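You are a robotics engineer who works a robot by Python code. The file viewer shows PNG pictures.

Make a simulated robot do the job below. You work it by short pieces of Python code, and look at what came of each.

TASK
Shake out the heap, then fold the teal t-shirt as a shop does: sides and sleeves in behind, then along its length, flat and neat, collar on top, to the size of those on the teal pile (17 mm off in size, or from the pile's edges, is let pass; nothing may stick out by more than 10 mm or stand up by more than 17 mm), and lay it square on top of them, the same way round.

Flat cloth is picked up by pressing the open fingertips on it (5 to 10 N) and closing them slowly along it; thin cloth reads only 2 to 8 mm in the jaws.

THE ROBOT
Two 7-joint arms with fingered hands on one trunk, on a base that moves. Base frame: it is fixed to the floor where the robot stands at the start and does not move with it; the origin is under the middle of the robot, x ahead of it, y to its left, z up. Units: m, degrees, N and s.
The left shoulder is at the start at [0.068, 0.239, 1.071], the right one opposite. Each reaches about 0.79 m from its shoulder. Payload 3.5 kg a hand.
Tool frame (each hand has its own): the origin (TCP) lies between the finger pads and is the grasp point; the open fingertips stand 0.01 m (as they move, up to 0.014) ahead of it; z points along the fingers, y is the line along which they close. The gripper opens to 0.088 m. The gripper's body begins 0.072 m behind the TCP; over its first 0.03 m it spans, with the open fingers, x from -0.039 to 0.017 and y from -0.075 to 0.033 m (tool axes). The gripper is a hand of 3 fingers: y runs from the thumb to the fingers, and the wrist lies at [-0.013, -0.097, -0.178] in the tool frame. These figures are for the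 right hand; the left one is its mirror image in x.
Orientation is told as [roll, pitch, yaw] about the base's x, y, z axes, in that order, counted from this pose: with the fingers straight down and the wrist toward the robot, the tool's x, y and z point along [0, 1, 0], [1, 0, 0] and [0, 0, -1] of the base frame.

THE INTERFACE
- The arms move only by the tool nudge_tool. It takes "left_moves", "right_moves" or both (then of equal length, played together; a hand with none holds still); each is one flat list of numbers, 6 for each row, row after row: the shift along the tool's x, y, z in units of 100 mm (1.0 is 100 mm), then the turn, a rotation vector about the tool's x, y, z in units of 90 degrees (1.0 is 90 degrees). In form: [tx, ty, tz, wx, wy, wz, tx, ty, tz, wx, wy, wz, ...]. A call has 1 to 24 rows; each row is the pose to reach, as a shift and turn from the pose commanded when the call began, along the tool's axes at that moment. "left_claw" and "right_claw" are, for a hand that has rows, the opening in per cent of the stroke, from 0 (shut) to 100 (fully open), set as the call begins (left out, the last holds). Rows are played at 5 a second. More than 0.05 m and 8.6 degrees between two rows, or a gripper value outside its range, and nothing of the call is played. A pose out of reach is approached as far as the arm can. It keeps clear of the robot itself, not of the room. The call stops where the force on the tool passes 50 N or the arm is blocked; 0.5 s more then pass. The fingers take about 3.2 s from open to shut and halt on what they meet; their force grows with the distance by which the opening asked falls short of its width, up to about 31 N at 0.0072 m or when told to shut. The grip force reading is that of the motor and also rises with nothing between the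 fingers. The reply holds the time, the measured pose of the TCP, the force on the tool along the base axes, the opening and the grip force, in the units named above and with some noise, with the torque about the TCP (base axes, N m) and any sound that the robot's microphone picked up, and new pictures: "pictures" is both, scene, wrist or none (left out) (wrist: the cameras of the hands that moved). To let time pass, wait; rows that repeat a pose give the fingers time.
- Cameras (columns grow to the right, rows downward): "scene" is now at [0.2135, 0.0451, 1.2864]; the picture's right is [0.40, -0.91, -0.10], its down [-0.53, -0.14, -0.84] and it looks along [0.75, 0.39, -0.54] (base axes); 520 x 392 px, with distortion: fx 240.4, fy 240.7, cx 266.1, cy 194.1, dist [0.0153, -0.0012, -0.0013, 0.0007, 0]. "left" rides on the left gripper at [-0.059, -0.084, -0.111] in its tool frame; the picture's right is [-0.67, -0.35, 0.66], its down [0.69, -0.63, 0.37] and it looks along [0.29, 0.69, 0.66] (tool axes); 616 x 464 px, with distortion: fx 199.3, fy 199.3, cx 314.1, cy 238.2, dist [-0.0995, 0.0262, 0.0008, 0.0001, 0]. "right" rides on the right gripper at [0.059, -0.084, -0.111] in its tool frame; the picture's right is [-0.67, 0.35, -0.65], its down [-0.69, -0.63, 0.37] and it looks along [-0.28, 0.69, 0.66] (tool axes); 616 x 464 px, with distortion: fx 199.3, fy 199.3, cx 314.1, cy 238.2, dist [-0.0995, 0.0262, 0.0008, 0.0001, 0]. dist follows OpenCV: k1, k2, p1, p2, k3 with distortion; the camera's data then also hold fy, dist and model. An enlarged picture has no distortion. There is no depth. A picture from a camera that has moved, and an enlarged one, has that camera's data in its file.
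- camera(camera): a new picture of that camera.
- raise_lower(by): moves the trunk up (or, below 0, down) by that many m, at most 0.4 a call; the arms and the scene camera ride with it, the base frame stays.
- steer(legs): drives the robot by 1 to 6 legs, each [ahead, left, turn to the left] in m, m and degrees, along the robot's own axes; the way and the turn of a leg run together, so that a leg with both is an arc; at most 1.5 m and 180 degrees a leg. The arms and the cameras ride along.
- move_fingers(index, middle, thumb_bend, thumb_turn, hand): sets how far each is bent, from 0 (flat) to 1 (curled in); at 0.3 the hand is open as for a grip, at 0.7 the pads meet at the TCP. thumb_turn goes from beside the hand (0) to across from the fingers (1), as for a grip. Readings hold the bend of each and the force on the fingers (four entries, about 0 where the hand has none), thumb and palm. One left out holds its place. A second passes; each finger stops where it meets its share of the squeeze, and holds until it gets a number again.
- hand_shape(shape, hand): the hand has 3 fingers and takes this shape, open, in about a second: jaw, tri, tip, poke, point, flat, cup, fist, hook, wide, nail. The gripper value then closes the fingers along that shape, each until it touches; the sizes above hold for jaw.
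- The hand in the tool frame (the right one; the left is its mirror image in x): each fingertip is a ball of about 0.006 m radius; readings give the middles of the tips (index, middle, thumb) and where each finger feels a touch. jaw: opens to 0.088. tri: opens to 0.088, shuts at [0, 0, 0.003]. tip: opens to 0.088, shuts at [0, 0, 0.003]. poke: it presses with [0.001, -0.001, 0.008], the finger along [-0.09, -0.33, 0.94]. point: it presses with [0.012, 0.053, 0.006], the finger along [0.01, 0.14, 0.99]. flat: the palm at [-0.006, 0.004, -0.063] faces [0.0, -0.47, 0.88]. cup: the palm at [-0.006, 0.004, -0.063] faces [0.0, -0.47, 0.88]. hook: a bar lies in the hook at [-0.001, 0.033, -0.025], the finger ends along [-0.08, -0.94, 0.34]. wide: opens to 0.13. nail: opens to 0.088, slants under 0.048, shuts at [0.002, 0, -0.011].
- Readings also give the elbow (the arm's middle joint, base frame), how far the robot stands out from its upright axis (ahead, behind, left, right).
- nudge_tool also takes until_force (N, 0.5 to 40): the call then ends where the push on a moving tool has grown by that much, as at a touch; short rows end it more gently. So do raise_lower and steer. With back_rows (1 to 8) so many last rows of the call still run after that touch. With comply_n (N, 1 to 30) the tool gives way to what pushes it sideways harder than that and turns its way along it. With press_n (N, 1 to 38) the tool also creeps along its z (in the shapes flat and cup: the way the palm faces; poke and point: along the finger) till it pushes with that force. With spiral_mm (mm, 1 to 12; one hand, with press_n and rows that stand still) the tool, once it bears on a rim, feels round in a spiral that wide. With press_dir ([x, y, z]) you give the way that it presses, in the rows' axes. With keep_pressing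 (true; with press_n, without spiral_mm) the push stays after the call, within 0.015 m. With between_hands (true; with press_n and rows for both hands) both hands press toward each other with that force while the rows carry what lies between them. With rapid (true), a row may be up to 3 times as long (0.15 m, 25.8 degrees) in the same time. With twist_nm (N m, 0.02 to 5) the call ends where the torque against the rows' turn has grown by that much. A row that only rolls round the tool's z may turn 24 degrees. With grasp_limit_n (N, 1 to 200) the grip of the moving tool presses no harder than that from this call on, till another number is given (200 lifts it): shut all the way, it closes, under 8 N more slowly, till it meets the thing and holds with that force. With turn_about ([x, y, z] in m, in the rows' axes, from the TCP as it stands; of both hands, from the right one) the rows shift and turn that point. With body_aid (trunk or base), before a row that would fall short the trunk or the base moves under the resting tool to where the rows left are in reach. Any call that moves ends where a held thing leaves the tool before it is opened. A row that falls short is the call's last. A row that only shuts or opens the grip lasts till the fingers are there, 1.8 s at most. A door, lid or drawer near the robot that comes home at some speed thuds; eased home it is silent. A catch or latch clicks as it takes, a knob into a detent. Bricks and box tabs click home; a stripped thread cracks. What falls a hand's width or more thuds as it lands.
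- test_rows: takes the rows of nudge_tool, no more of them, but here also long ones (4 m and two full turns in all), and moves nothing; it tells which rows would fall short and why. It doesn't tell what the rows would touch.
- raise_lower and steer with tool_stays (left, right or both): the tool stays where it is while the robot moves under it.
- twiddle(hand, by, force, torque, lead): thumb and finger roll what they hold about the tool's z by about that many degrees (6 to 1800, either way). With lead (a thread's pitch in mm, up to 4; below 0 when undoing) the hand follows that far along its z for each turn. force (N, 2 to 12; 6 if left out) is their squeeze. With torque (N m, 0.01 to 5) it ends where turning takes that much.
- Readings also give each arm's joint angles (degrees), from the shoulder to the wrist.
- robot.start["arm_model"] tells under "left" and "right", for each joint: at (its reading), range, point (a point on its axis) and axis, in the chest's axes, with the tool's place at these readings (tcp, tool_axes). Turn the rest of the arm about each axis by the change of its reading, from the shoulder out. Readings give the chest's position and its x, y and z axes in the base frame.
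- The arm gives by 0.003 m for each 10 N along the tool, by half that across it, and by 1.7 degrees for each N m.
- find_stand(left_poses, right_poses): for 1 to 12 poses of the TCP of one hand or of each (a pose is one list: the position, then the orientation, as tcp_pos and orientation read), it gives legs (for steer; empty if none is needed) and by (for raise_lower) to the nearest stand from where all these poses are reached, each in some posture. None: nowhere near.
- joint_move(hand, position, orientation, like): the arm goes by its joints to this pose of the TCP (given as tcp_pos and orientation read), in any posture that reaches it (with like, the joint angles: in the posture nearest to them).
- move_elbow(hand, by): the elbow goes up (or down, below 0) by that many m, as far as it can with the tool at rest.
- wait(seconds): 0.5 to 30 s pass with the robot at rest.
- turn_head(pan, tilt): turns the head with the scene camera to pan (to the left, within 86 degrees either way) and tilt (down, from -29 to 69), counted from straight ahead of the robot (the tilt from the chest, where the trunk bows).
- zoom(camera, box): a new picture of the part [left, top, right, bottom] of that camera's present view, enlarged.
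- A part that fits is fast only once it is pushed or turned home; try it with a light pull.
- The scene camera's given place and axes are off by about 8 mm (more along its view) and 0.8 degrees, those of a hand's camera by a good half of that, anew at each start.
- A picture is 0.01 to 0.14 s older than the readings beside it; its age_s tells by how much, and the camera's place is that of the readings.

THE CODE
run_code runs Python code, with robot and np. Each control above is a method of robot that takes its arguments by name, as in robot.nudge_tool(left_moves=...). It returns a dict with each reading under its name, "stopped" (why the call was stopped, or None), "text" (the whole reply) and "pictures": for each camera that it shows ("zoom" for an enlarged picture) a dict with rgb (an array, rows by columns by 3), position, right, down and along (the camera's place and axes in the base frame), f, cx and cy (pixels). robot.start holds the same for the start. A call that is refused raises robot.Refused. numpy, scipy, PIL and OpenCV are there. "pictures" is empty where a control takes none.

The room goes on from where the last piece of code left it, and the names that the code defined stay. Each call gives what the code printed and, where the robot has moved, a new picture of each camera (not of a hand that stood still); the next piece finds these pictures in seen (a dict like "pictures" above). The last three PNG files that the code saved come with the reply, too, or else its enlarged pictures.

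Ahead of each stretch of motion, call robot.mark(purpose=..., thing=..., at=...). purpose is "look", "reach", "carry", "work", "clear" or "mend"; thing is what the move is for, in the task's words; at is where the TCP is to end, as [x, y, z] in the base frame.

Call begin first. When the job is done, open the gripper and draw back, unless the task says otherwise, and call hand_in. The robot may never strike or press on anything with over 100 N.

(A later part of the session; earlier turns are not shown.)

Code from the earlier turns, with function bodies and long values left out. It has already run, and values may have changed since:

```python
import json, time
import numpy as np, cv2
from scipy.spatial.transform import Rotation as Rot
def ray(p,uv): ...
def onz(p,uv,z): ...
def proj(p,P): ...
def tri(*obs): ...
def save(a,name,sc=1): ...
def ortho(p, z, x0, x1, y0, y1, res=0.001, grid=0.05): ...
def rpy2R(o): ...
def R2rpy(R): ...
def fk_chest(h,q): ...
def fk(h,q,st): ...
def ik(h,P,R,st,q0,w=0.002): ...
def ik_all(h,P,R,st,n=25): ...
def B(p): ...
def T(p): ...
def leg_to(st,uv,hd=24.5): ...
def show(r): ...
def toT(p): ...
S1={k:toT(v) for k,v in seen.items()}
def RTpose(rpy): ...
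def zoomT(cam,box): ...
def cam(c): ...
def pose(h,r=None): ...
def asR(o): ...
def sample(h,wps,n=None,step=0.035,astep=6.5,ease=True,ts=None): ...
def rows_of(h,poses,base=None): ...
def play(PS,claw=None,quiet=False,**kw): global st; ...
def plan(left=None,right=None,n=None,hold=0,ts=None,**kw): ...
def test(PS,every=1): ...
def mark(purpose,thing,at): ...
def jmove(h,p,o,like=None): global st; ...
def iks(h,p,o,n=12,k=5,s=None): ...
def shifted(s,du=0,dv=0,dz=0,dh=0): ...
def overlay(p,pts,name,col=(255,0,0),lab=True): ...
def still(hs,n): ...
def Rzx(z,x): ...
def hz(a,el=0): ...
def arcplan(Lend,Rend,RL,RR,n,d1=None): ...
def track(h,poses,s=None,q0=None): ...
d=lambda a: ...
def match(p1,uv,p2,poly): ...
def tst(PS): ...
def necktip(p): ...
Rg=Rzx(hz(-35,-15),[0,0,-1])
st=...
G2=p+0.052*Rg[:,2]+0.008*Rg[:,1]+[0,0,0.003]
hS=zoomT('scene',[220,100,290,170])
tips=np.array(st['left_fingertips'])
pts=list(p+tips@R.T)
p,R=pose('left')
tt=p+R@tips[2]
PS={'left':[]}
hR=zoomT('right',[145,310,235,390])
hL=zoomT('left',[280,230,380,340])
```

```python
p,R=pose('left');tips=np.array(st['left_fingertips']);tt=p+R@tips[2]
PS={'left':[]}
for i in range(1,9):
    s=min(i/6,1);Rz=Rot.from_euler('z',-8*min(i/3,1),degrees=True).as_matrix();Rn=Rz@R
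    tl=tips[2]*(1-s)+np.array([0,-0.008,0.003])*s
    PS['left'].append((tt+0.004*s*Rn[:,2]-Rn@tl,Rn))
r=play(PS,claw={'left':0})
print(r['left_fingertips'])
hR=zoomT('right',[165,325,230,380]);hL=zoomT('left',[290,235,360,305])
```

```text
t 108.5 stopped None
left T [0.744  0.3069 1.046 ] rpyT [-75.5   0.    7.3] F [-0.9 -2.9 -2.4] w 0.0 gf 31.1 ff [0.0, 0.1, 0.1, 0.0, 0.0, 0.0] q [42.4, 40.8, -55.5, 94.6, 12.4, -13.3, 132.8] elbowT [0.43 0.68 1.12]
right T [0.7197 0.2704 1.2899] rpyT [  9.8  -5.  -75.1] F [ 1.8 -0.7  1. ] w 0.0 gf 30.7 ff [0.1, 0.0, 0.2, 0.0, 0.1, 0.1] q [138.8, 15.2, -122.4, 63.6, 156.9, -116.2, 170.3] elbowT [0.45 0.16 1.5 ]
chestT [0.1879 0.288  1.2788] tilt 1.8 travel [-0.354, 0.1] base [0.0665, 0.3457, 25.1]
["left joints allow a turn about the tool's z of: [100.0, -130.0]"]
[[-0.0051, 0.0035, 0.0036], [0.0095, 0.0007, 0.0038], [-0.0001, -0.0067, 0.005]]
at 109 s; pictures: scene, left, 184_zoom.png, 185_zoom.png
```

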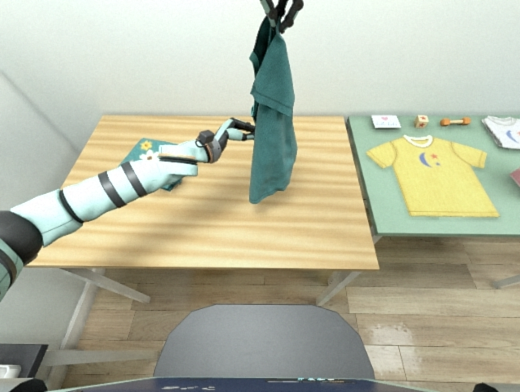

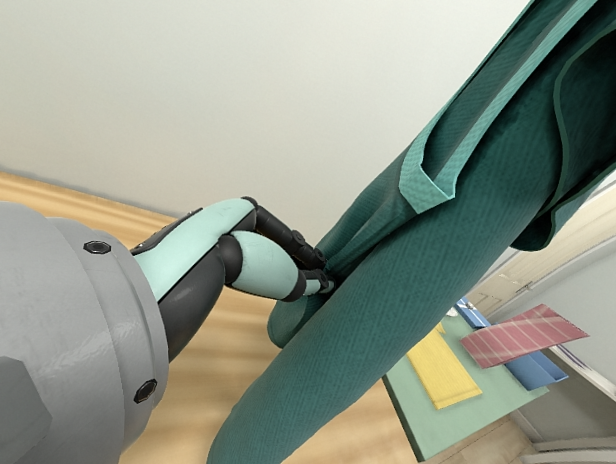

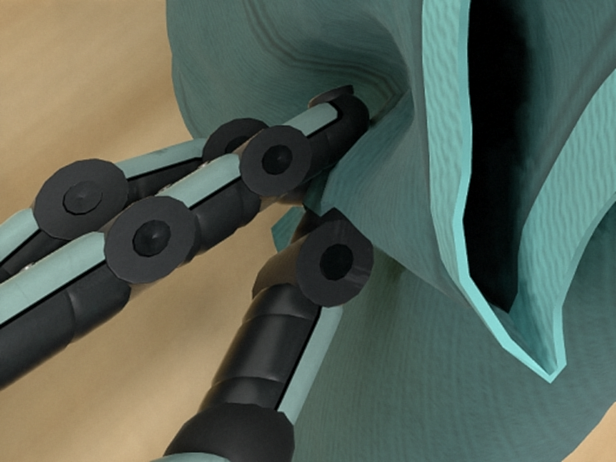

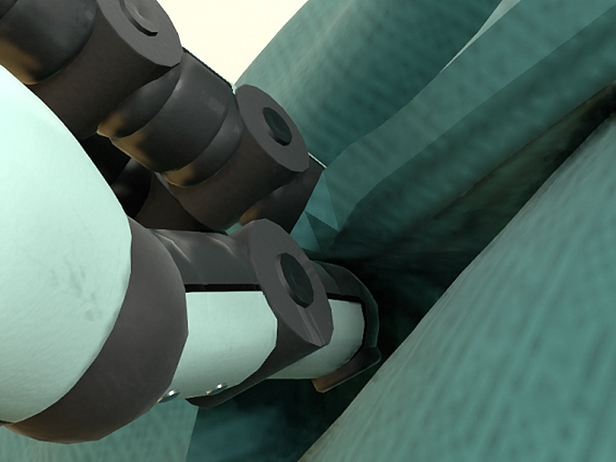

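```python
mark('work','teal t-shirt (shake out)',[0.76,0.40,1.27])
PS=arcplan([0.76,0.40,1.27],[0.76,0.15,1.27],[0,-45,-3],[0,-45,3],20)
t_=tst(PS);print(t_)
if t_.startswith('every'): r=play(PS)
```

```text
every row is in reach
t 113.9 stopped None
left T [0.7598 0.3969 1.2701] rpyT [  0.1 -44.8  -3.2] F [-1.7  0.8 -2.1] w 0.0 gf 31.1 ff [0.0, 0.0, 0.0, 0.0, 0.0, 0.0] q [83.5, 57.8, -67.9, 121.3, 42.4, -92.7, 115.2] elbowT [0.49 0.7  1.32]
right T [0.7599 0.1493 1.2692] rpyT [  0.3 -45.    2.6] F [ 1.2 -0.8  0.8] w 0.0 gf 31.2 ff [0.0, 0.0, 0.1, 0.1, 0.0, 0.0] q [123.9, 62.2, -119.3, 123.8, 38.3, -77.5, 144.2] elbowT [ 0.45 -0.09  1.47]
chestT [0.1877 0.2865 1.2792] tilt 1.8 travel [-0.354, 0.1] base [0.0665, 0.3457, 25.1]
["left joints allow a turn about the tool's z of: [60.0, -50.0]", "right joints allow a turn about the tool's z of: [30.0, -330.0]"]
at 114 s; pictures: scene, right, left
```

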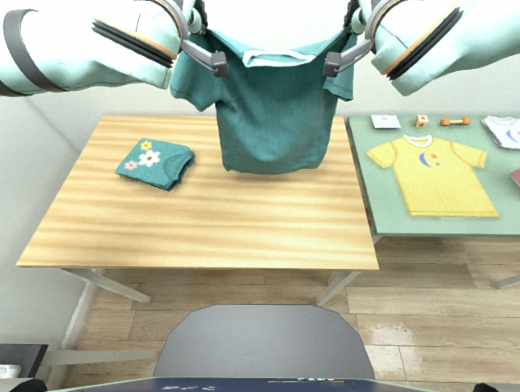

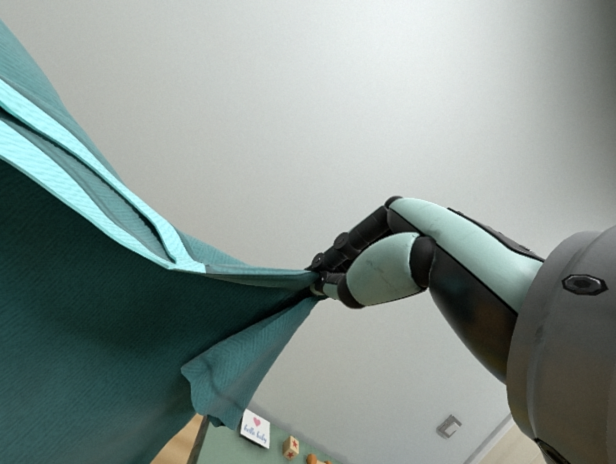

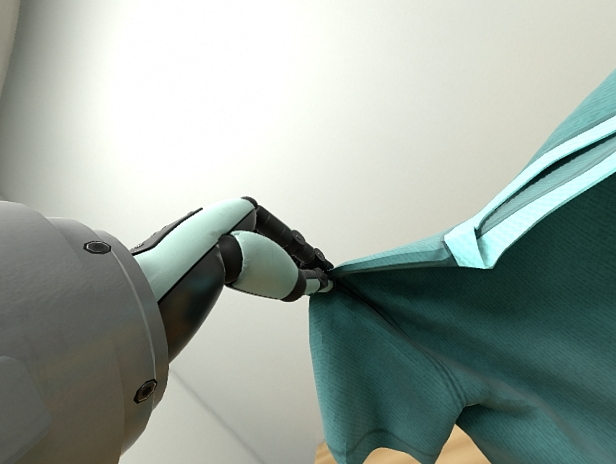

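```python
time.sleep(2)
hS=zoomT('scene',[150,0,380,190]);save(hS['rgb'],'a.png',1.8);cL=cam('left');cR=cam('right');save(cL['rgb'],'b.png');save(cR['rgb'],'c.png')
```

```text
at 114 s; pictures: a.png, b.png, c.png
```

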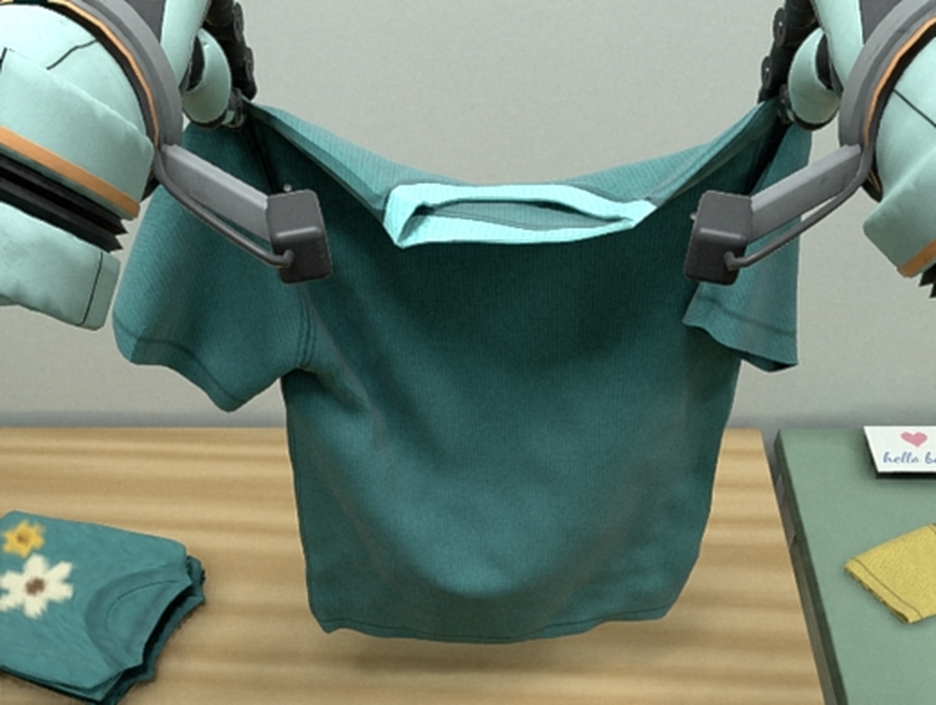

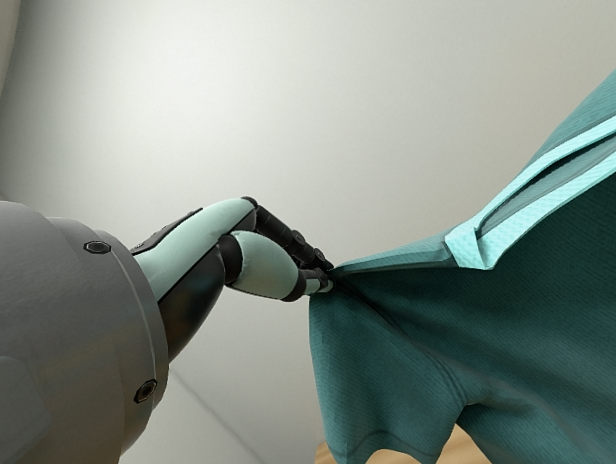

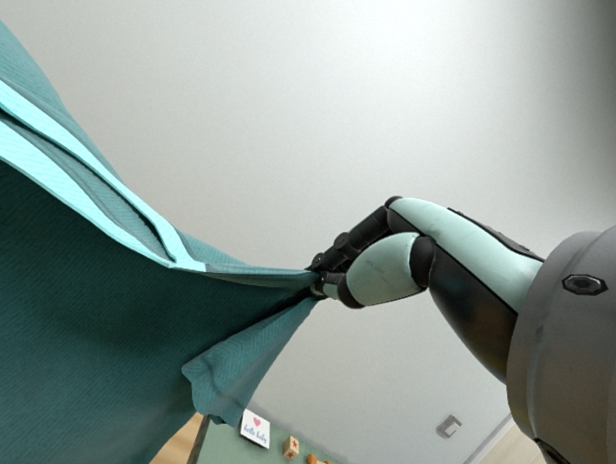

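```python
def onplane(p,uv,n,d0):
    r=ray(p,uv);o=np.array(p['position']);n=np.array(n,float);t=(d0-o@n)/(r@n);return o+r*t[:,None]
print(onplane(hS,np.array([(325,630),(665,620),(500,640)])/1.8,[1,0,0],0.76))
print(tri((hS,np.array((397,246))/1.8),(cL,(492,267))),tri((hS,np.array((632,228))/1.8),(cR,(168,266))))
cv=0.272;hw=0.139
seq=[(0,0.02,0.131),(0,0.04,0.137),(0.0,0.07,0.136),(0.03,0.12,0.135),(-0.02,0.0,0.135),(-0.02,0.0,0.135),(0.03,0.12,0.135),(-0.02,0.0,0.135),(-0.02,0.0,0.135),(-0.01,0,0.137),(0,0,hw),(0,0,hw)]
PS={'left':[(np.array([0.76+a,cv+w,1.27+b]),rpy2R([0,-45,-3])) for a,b,w in seq],'right':[(np.array([0.76+a,cv-w,1.27+b]),rpy2R([0,-45,3])) for a,b,w in seq]}
t_=tst(PS);print(t_)
mark('work','teal t-shirt (shake out)',[0.76,0.411,1.27])
if t_.startswith('every'):
    r=play(PS,rapid=True);st=robot.wait(seconds=1.5)
    hS=zoomT('scene',[140,0,400,195]);save(hS['rgb'],'a.png',1.8)
```

```text
[[0.76   0.4126 0.8882]
 [0.76   0.1362 0.904 ]
 [0.76   0.2685 0.8766]]
(array([0.6872, 0.3255, 1.2451]), [0.0032991515294572673, 0.0032991515294569906]) (array([0.709 , 0.217 , 1.2411]), [0.003977415301801551, 0.0039774153018015965])
every row is in reach
t 117.3 stopped None
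left T [0.76   0.4119 1.2709] rpyT [  0.3 -45.2  -3.1] F [-3.   0.5 -0.1] w 0.0 gf 30.4 ff [0.1, 0.0, 0.0, 0.1, 0.1, 0.0] q [83.5, 60.7, -68.6, 122.3, 41.4, -90.5, 115.0] elbowT [0.48 0.71 1.33]
right T [0.7604 0.1328 1.2708] rpyT [ -0.4 -45.1   3.2] F [-0.   0.2  1.2] w 0.0 gf 30.5 ff [0.0, 0.0, 0.0, 0.1, 0.1, 0.0] q [124.3, 65.3, -120.6, 124.4, 35.9, -74.9, 142.2] elbowT [ 0.44 -0.11  1.47]
chestT [0.1877 0.2867 1.2787] tilt 1.8 travel [-0.354, 0.1] base [0.0665, 0.3457, 25.1]
["left joints allow a turn about the tool's z of: [60.0, -50.0]", "right joints allow a turn about the tool's z of: [30.0, -330.0]"]
at 119 s; pictures: scene, right, left, a.png
```

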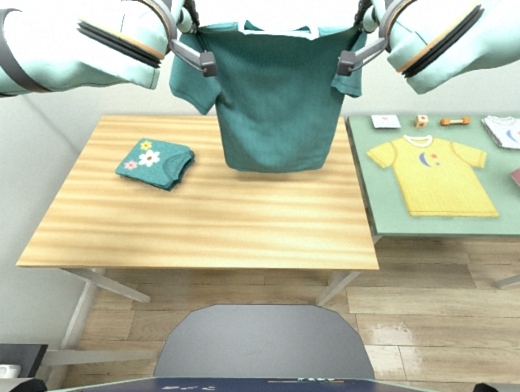

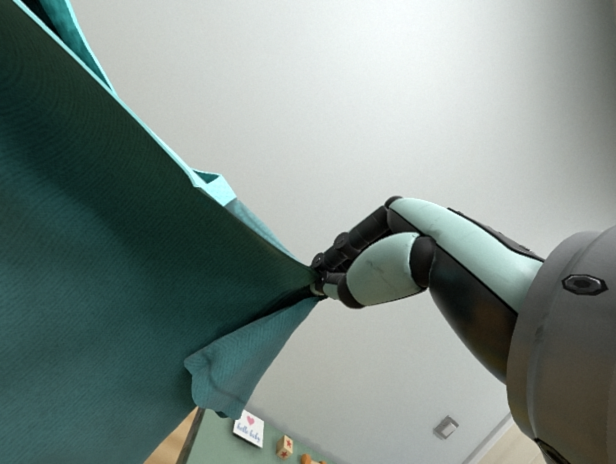

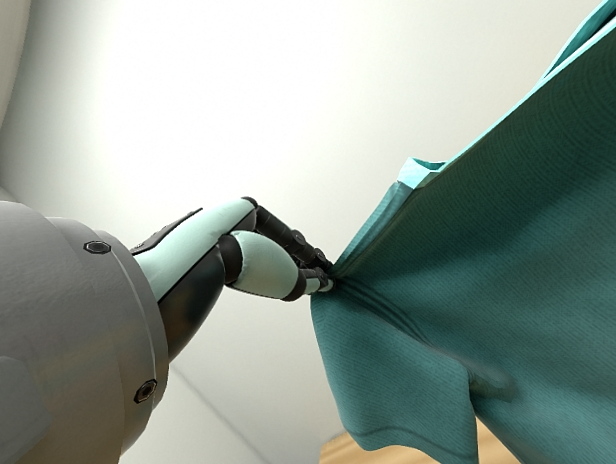

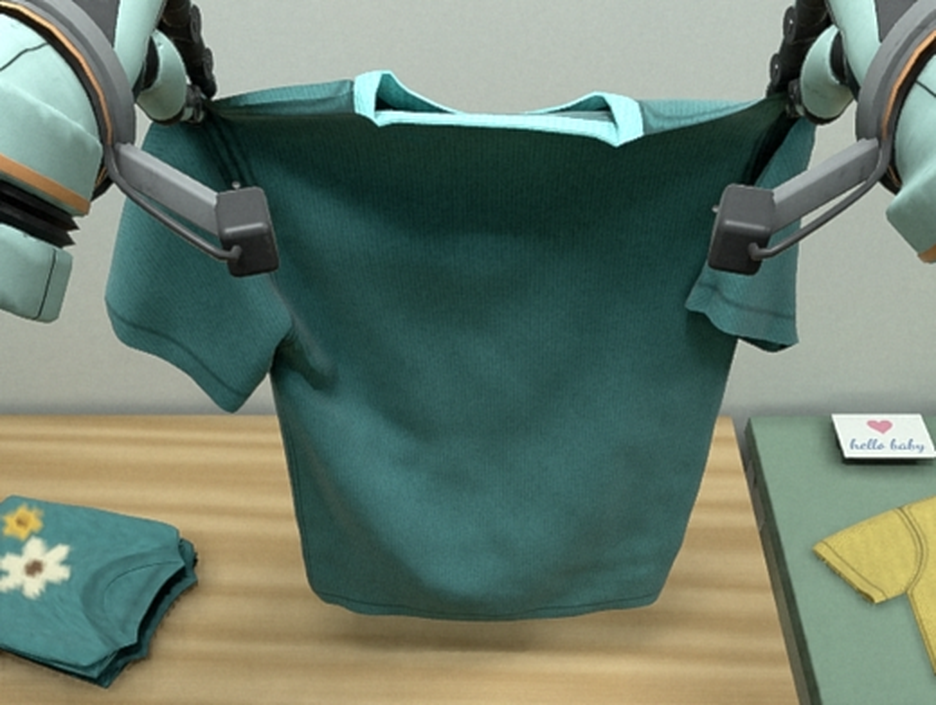

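```python
cS=cam('scene')
for z in(0,0.5,0.7,0.8): print(z,onz(cS,[(47,345),(35,375),(160,352),(160,367)],z))
import glob,os
print(sorted(os.listdir('.'))[:12])
save(ortho(S1['right'],0.0,-1.5,1.0,-1.5,1.2,res=0.004,grid=0.25),'a.png');save(ortho(S1['left'],0.0,-1.5,1.0,-0.8,1.9,res=0.004,grid=0.25),'b.png')
z=zoomT('scene',[0,290,180,392]);save(z['rgb'],'c.png')
```

```text
0 [[0.32   1.4108 0.    ]
 [0.1982 1.405  0.    ]
 [0.2912 0.827  0.    ]
 [0.2299 0.8112 0.    ]]
0.5 [[0.3104 1.0282 0.5   ]
 [0.2301 1.0244 0.5   ]
 [0.2914 0.6432 0.5   ]
 [0.251  0.6328 0.5   ]]
0.7 [[0.3066 0.8751 0.7   ]
 [0.2429 0.8721 0.7   ]
 [0.2915 0.5697 0.7   ]
 [0.2595 0.5614 0.7   ]]
0.8 [[0.3047 0.7986 0.8   ]
 [0.2493 0.796  0.8   ]
 [0.2916 0.5329 0.8   ]
 [0.2637 0.5258 0.8   ]]
['.link', '.mark', '.new', '.shown', 'a.png', 'b.png', 'c.png', 'now.json', 'pics', 'printed.txt']
at 119 s; pictures: a.png, b.png, c.png
```

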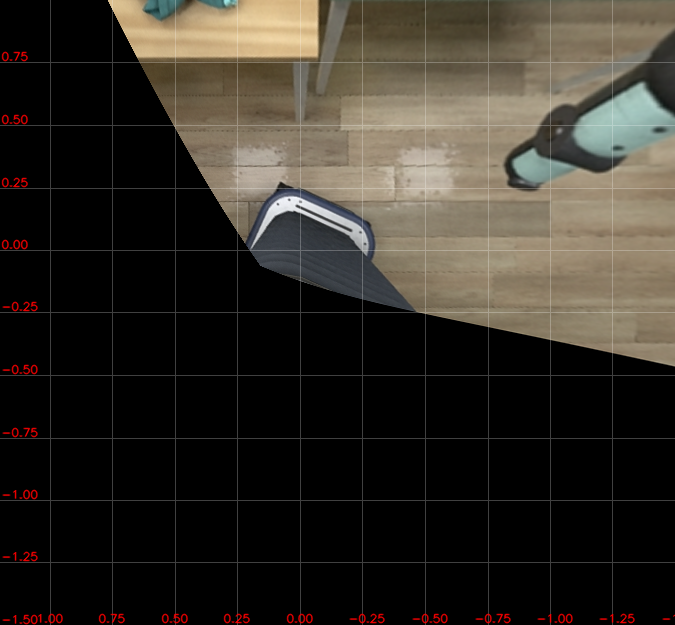

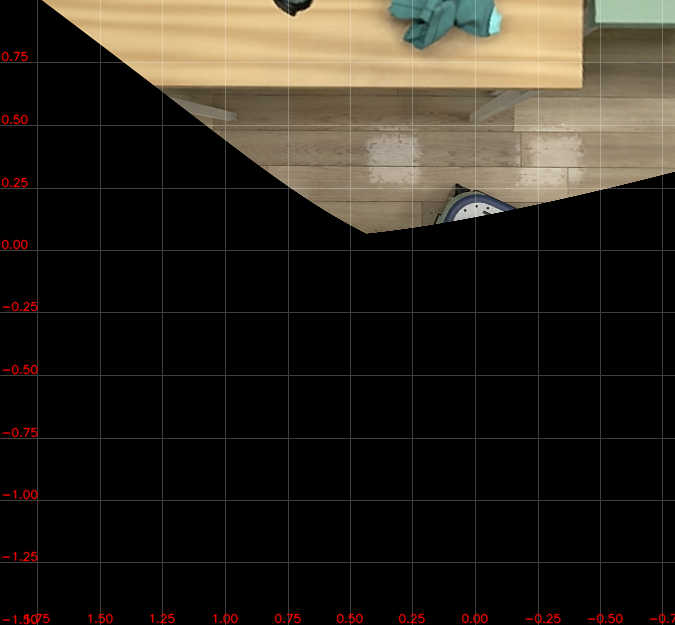

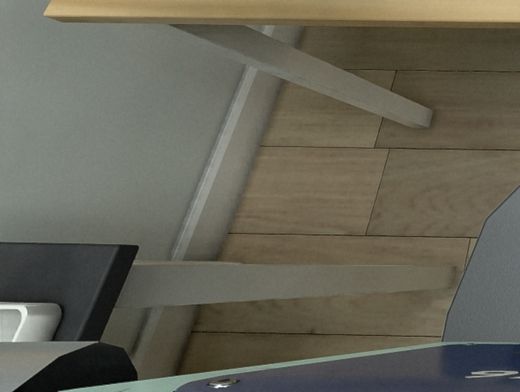

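```python
def base_uv(s=None):
    s=s or st;x,y,h=s['robot x, y, heading'];return T([x,y,0])[:2],h-24.5
def drive(uv,hd=0,**kw):
    global st
    st=robot.steer(legs=[leg_to(st,uv,24.5+hd)],**kw);show(st);print(base_uv());return st
def both(u,z,pitch,hw=0.138,cv=0.272,yaw=3): return ([u,cv+hw,z],[0,pitch,-yaw]),([u,cv-hw,z],[0,pitch,yaw])
def plan2(*W,**kw): return plan(left=[w[0] for w in W],right=[w[1] for w in W],**kw)
print(base_uv())
mark('carry','teal t-shirt (lay it flat, face down)',[0.85,0.41,0.79])
drive((0.0,0.285))
PS=plan2(both(0.475,1.22,-38),both(0.462,1.05,-22));t_=tst(PS);print(t_)
```

```text
(array([0.2039, 0.287 ]), 0.6000000000000014)
t 121.1 stopped None
left T [0.556  0.4075 1.2724] rpyT [  0.3 -45.4  -3.3] F [-2.7  1.5 -0.7] w 0.0 gf 30.5 ff [0.1, 0.1, 0.0, 0.0, 0.1, 0.0] q [83.5, 60.7, -68.6, 122.3, 41.4, -90.5, 115.0] elbowT [0.28 0.71 1.33]
right T [0.5553 0.1285 1.2721] rpyT [ -0.4 -45.2   3. ] F [ 3.  -0.3 -0.2] w 0.0 gf 31.2 ff [0.0, 0.0, 0.0, 0.0, 0.0, 0.0] q [124.3, 65.3, -120.5, 124.5, 35.9, -75.0, 142.3] elbowT [ 0.24 -0.11  1.47]
chestT [-0.0166  0.2841  1.2787] tilt 1.6 travel [-0.353, 0.101] base [-0.113, 0.2607, 24.7]
(array([0.0053, 0.2841]), 0.1999999999999993)
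every row is in reach
at 121 s; pictures: scene, right, left
```

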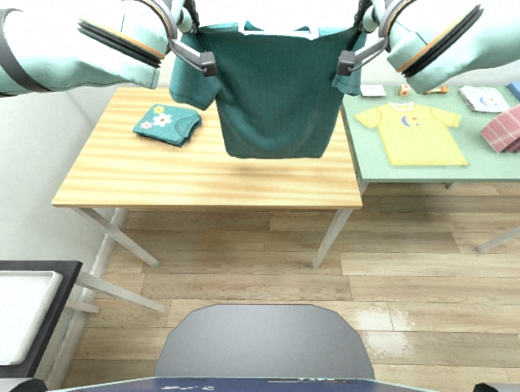

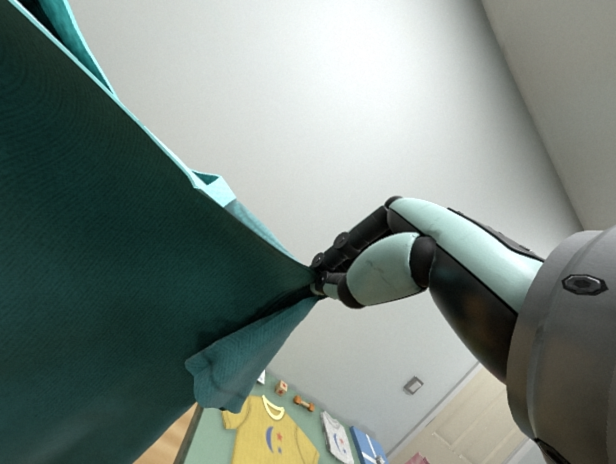

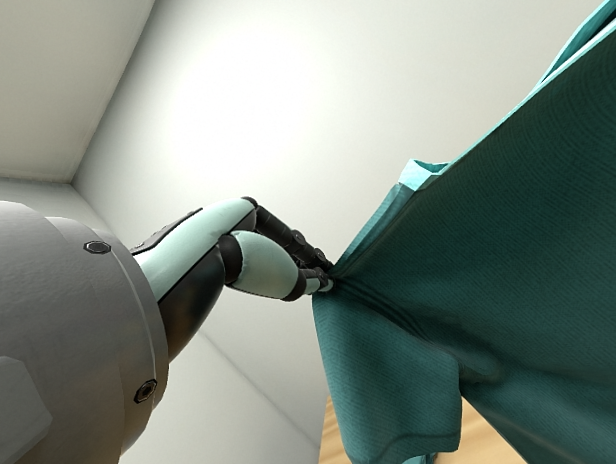

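```python
time.sleep(1.5)
PS=plan2(both(0.465,1.21,-38,cv=0.268),both(0.445,1.12,-28,cv=0.268),both(0.445,1.0,-15,cv=0.268),step=0.02);t_=tst(PS);print(t_,len(PS['left']))
if t_.startswith('every'): r=play(PS)
```

```text
every row is in reach 20
t 128.3 stopped None
left T [0.447  0.4067 0.9986] rpyT [  0.1 -14.9  -2.8] F [-3.   0.8  0.1] w 0.0 gf 31.1 ff [0.1, 0.1, 0.1, 0.0, 0.1, 0.0] q [63.1, 52.8, -83.0, 126.6, 41.7, -95.3, 125.3] elbowT [0.27 0.7  1.22]
right T [0.4476 0.1305 0.9988] rpyT [  0.  -14.9   3. ] F [1.6 1.6 1.4] w 0.0 gf 31.5 ff [0.0, 0.1, 0.0, 0.0, 0.0, 0.0] q [91.9, 55.2, -118.1, 128.5, 36.2, -81.8, 146.9] elbowT [ 0.3  -0.11  1.33]
chestT [-0.0135  0.2844  1.2786] tilt 1.8 travel [-0.353, 0.101] base [-0.1128, 0.2608, 24.7]
["left joints allow a turn about the tool's z of: [250.0, -50.0]", "right joints allow a turn about the tool's z of: [30.0, -330.0]"]
at 128 s; pictures: scene, right, left
```

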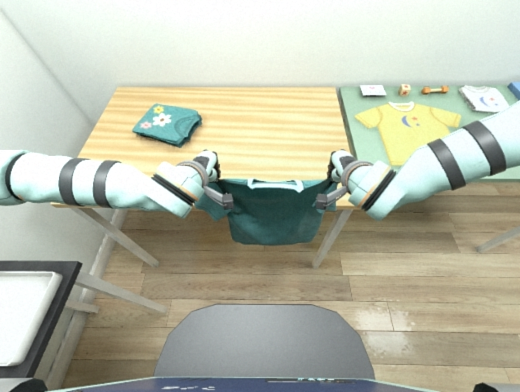

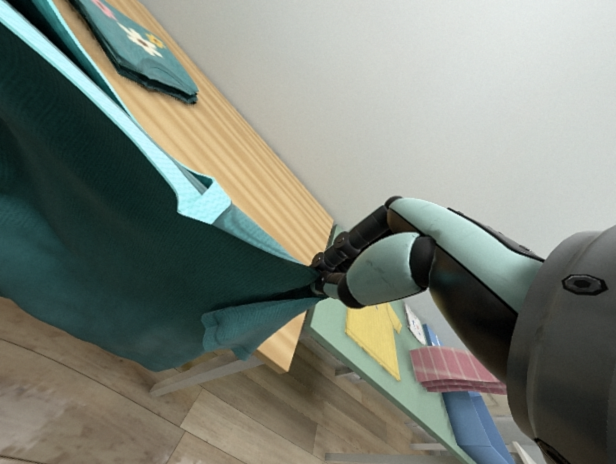

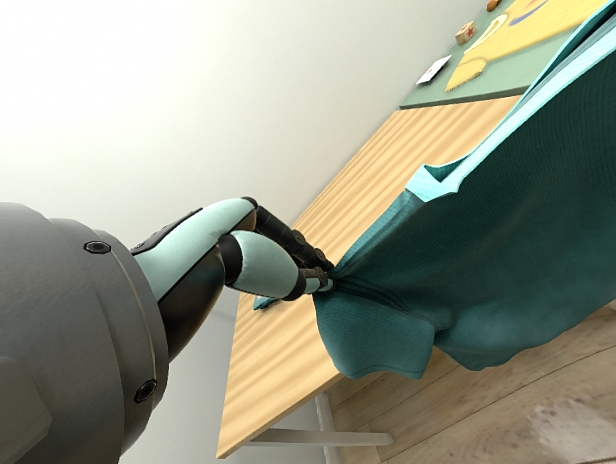

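```python
st=robot.raise_lower(by=-0.10);show(st)
PS=plan2(both(0.475,0.87,-10,cv=0.268),both(0.55,0.85,-5,cv=0.268),step=0.02);t_=tst(PS);print(t_,len(PS['left']))
if t_.startswith('every'):
    r=play(PS,quiet=True)
    drive((0.235,0.285))
```

```text
t 132.7 stopped None
left T [0.4468 0.4058 0.9001] rpyT [ -0.1 -14.6  -2.9] F [-1.   0.3 -1.8] w 0.0 gf 30.9 ff [0.0, 0.0, 0.0, 0.0, 0.0, 0.1] q [27.0, 32.7, -39.1, 130.4, 33.4, -107.0, 87.0] elbowT [0.18 0.66 0.94]
right T [0.4471 0.1294 0.9003] rpyT [  0. -15.   3.] F [1.1 0.5 1. ] w 0.0 gf 31.0 ff [0.0, 0.0, 0.0, 0.1, 0.1, 0.0] q [42.7, 56.2, -58.1, 133.8, 38.4, -98.4, 108.8] elbowT [ 0.23 -0.17  1.04]
chestT [0.0092 0.2838 1.1779] tilt 6.3 travel [-0.253, 0.201] base [-0.1128, 0.2608, 24.7]
every row is in reach 8
t 138.1 stopped None
left T [0.779  0.4057 0.849 ] rpyT [ 0.2 -5.3 -3.3] F [-1.7 -0.6 -0.1] w 0.0 gf 30.5 ff [0.1, 0.0, 0.1, 0.0, 0.1, 0.1] q [40.5, 30.4, -39.2, 100.5, 41.0, -90.5, 76.0] elbowT [0.48 0.64 0.97]
right T [0.7772 0.1299 0.8489] rpyT [ 0.  -5.   2.7] F [2.2 1.3 0.5] w 0.0 gf 31.3 ff [0.0, 0.0, 0.0, 0.0, 0.0, 0.0] q [53.4, 48.7, -60.5, 103.6, 47.6, -78.6, 91.1] elbowT [ 0.51 -0.13  1.05]
chestT [0.2388 0.2852 1.1773] tilt 6.4 travel [-0.253, 0.201] base [0.0923, 0.3556, 24.7]
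(array([0.2315, 0.2853]), 0.1999999999999993)
at 138 s; pictures: scene, right, left
```

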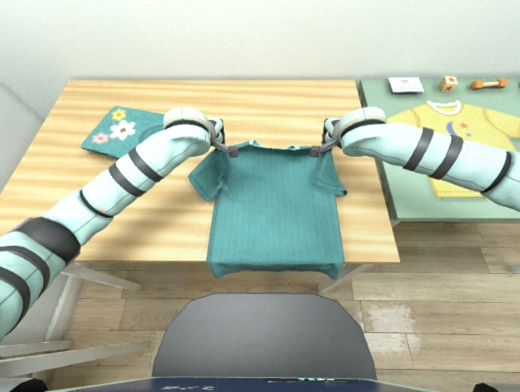

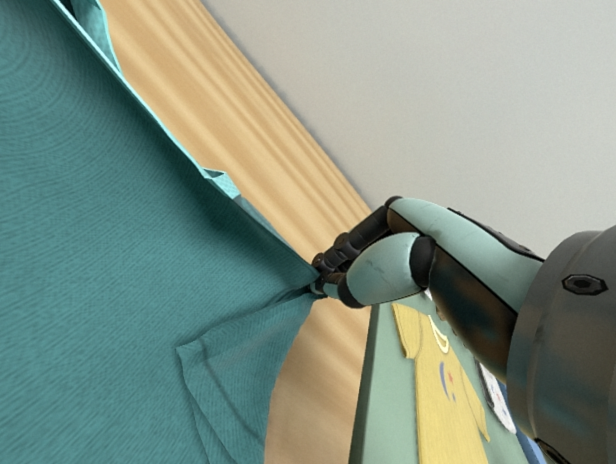

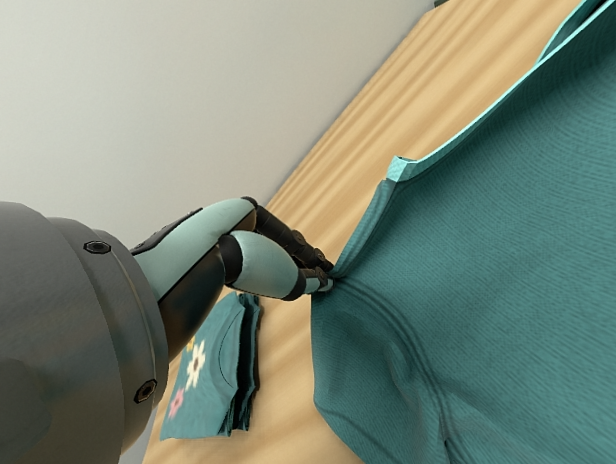

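```python
PS=plan2(both(0.825,0.80,0,cv=0.268,yaw=0),step=0.012);t_=tst(PS);print(t_,len(PS['left']))
if t_.startswith('every'): r=play(PS)
hS=zoomT('scene',[165,115,375,300]);save(hS['rgb'],'a.png',1.8)
save(ortho(hS,0.77,0.42,0.95,0.0,0.56,res=0.0007,grid=0.05),'b.png')
```

```text
every row is in reach 8
t 142.2 stopped None
left T [0.8245 0.4058 0.7998] rpyT [ 0.1 -0.2  0.1] F [-2.   0.9  0.2] w 0.0 gf 30.6 ff [0.0, 0.1, 0.0, 0.1, 0.1, 0.0] q [46.6, 24.7, -40.7, 79.1, 40.2, -80.5, 70.7] elbowT [0.5  0.6  0.98]
right T [0.8247 0.1302 0.8006] rpyT [ 0.  -0.1  0.3] F [0.2 1.4 1.3] w 0.0 gf 30.8 ff [0.0, 0.0, 0.0, 0.1, 0.1, 0.0] q [56.6, 39.7, -62.2, 82.1, 50.1, -69.5, 81.4] elbowT [ 0.53 -0.08  1.04]
chestT [0.2387 0.2852 1.1773] tilt 6.4 travel [-0.253, 0.201] base [0.0921, 0.3556, 24.7]
["left joints allow a turn about the tool's z of: [90.0, -80.0]", "right joints allow a turn about the tool's z of: [90.0, -90.0]"]
at 142 s; pictures: scene, right, left, a.png, b.png
```

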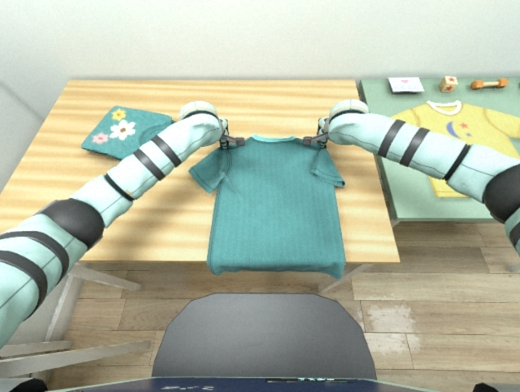

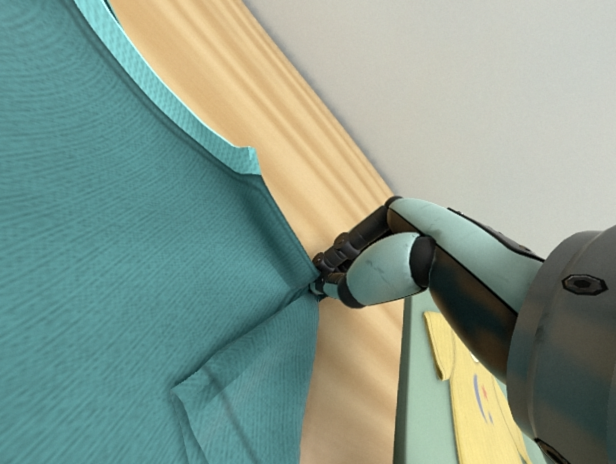

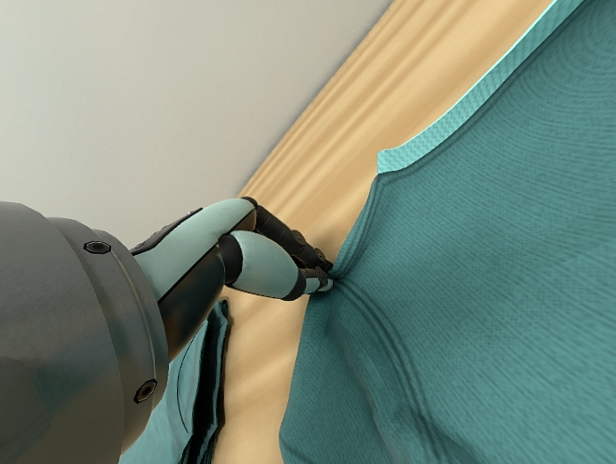

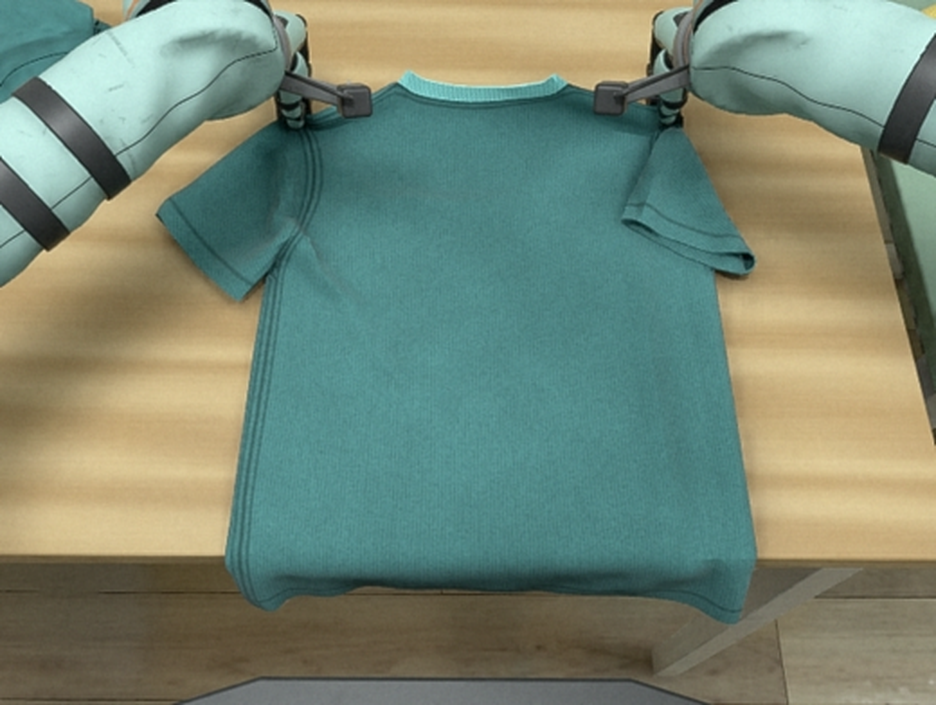

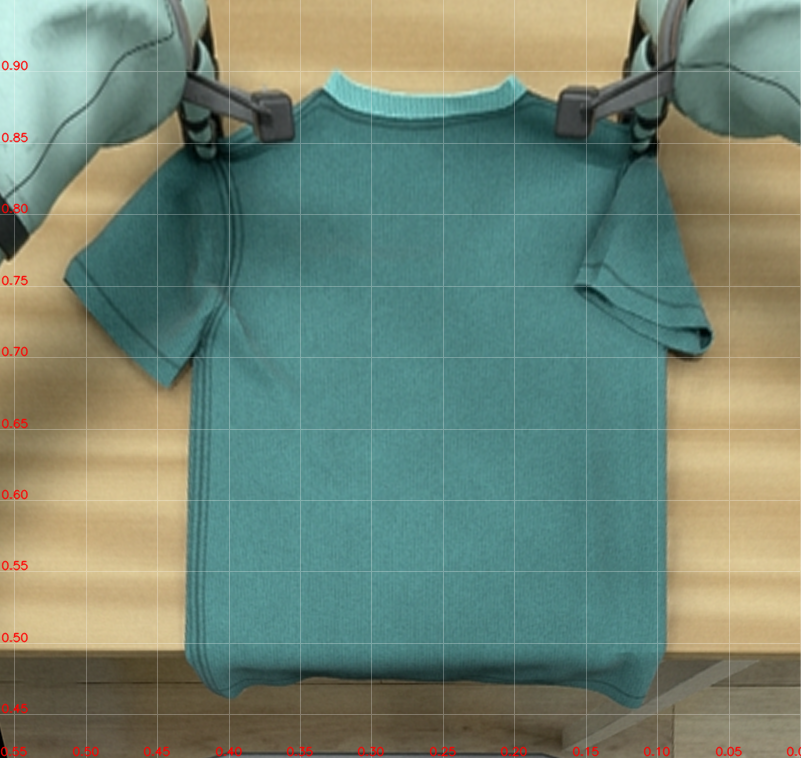

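```python
PS=plan2(both(0.846,0.789,5,cv=0.268,yaw=0),step=0.008);t_=tst(PS);print(t_,len(PS['left']))
if t_.startswith('every'): r=play(PS)
hS=zoomT('scene',[190,225,365,300]);save(hS['rgb'],'a.png',1.8)
save(ortho(hS,0.77,0.42,0.56,0.05,0.47,res=0.0005,grid=0.02),'b.png')
```

```text
every row is in reach 5
t 145.0 stopped None
left T [0.8462 0.4056 0.7916] rpyT [-0.2  5.2 -0. ] F [-3.6 -0.1  5.1] w 0.0 gf 30.7 ff [0.0, 0.0, 0.0, 0.0, 0.0, 0.0] q [52.5, 21.4, -40.1, 65.5, 46.3, -77.7, 63.8] elbowT [0.52 0.58 1.  ]
right T [0.8455 0.1301 0.7915] rpyT [ 0.1  4.9 -0.2] F [-2.4  0.7  7.8] w 0.0 gf 30.7 ff [0.0, 3.6, 0.0, 0.0, 0.0, 0.1] q [60.4, 35.0, -62.2, 69.3, 58.1, -67.1, 72.2] elbowT [ 0.54 -0.06  1.05]
chestT [0.2367 0.2853 1.1774] tilt 6.3 travel [-0.253, 0.201] base [0.0921, 0.3555, 24.7]
["left joints allow a turn about the tool's z of: [70.0, -60.0]", "right joints allow a turn about the tool's z of: [70.0, -70.0]"]
at 145 s; pictures: scene, right, left, a.png, b.png
```

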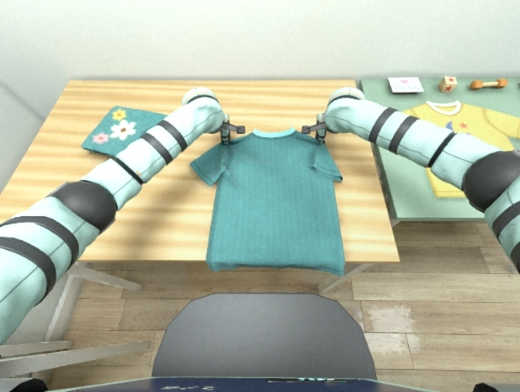

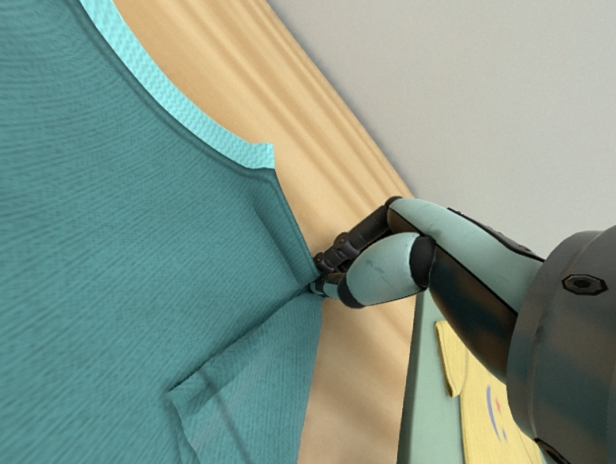

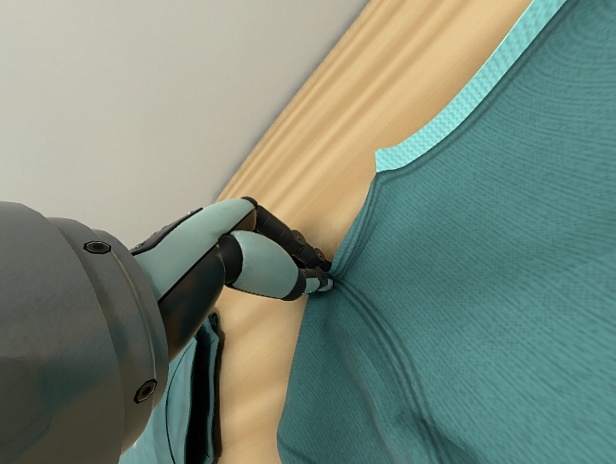

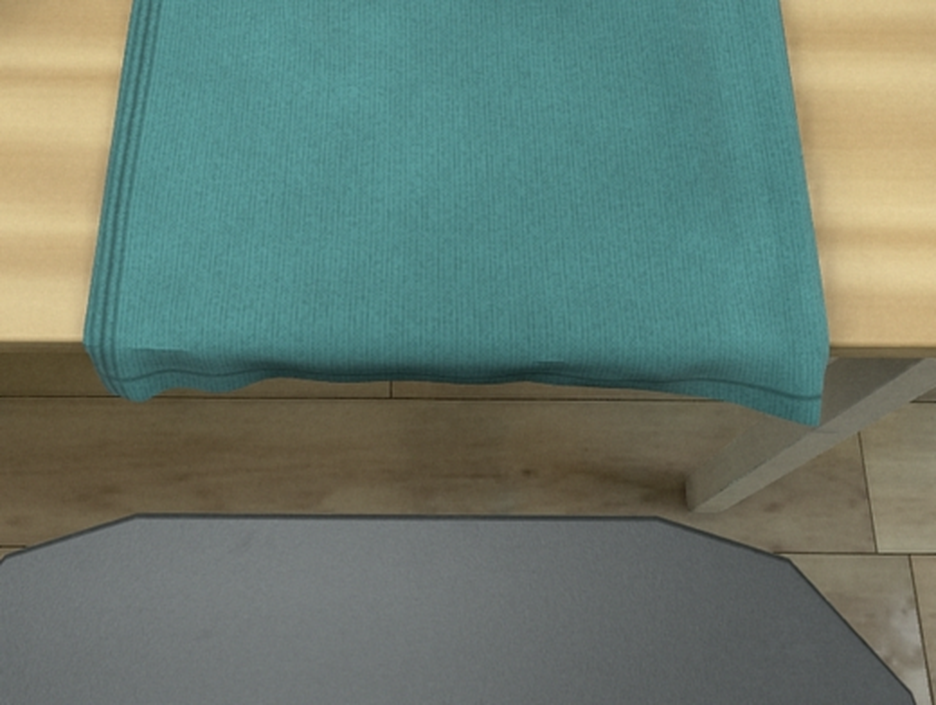

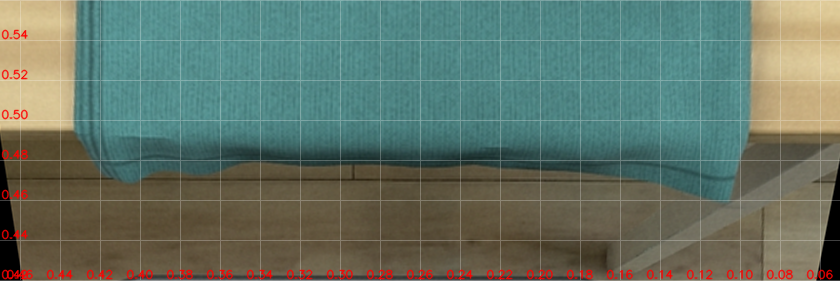

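```python
ZT=0.780
PS=plan2(both(0.852,0.797,5,cv=0.268,yaw=0),both(0.866,0.796,3,cv=0.268,yaw=0),step=0.006);t_=tst(PS);print(t_,len(PS['left']))
if t_.startswith('every'): r=play(PS)
hS=zoomT('scene',[190,225,365,300]);save(hS['rgb'],'a.png',1.8)
save(ortho(hS,0.783,0.42,0.56,0.05,0.47,res=0.0005,grid=0.02),'b.png')
```

```text
every row is in reach 6
t 147.3 stopped None
left T [0.8664 0.4063 0.7939] rpyT [ 0.2  3.2 -0. ] F [-2.3 -0.8  0.4] w 0.0 gf 31.2 ff [0.1, 0.0, 0.0, 0.0, 0.1, 0.0] q [54.7, 20.5, -40.4, 60.9, 44.2, -73.5, 61.7] elbowT [0.53 0.57 1.  ]
right T [0.8674 0.13   0.7931] rpyT [-0.3  2.9 -0.1] F [-0.3  0.3  2.6] w 0.0 gf 30.7 ff [0.0, 0.0, 0.1, 0.0, 0.0, 0.0] q [61.8, 32.9, -62.0, 64.1, 56.3, -63.8, 69.6] elbowT [ 0.55 -0.04  1.05]
chestT [0.239  0.2852 1.1773] tilt 6.4 travel [-0.253, 0.201] base [0.0921, 0.3556, 24.7]
["left joints allow a turn about the tool's z of: [60.0, -50.0]", "right joints allow a turn about the tool's z of: [60.0, -60.0]"]
at 147 s; pictures: scene, right, left, a.png, b.png
```

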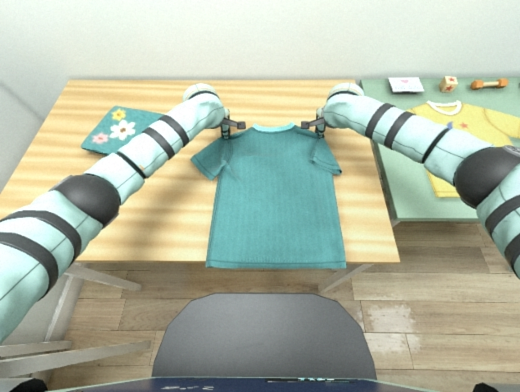

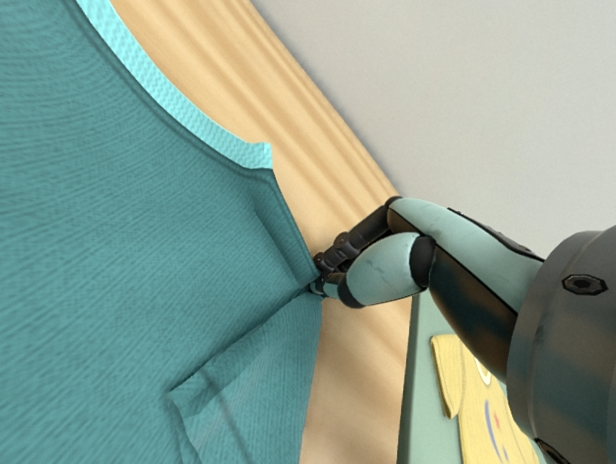

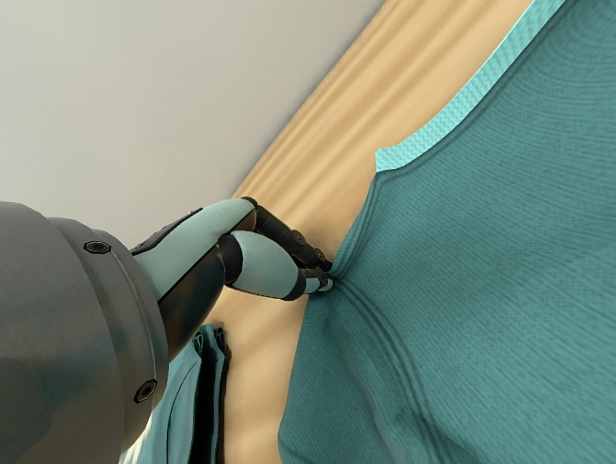

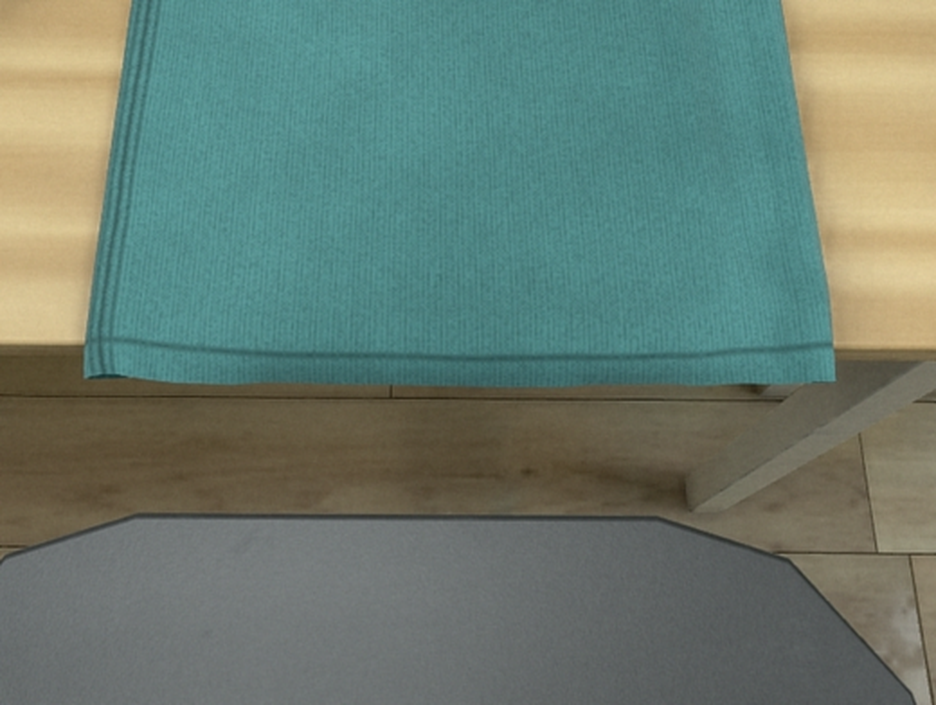

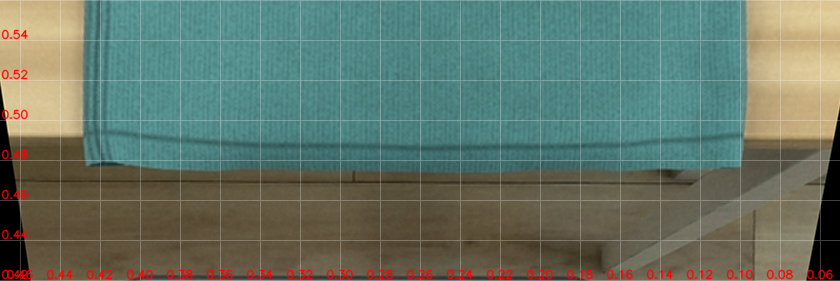

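```python
K={}
K['s1']=zoomT('scene',[180,105,280,185]);K['s2']=zoomT('scene',[270,105,370,185])
K['l1']=zoomT('left',[290,130,450,300]);K['r1']=zoomT('right',[220,130,370,310])
stK=st
for k,h in(('s1','left'),('s2','right')):
    p,R=pose(h);pts=p+np.array(st[h+'_fingertips'])@R.T;print(h,pts)
    overlay(K[k],pts,k+'.png')
save(np.hstack([K['l1']['rgb'],K['r1']['rgb']]),'c.png')
```

```text
left [[0.8689 0.401  0.7895]
 [0.8654 0.4167 0.7916]
 [0.8598 0.406  0.7906]]
right [[0.8644 0.1347 0.7904]
 [0.869  0.12   0.7878]
 [0.8634 0.1257 0.7917]]
at 148 s; pictures: s1.png, s2.png, c.png
```

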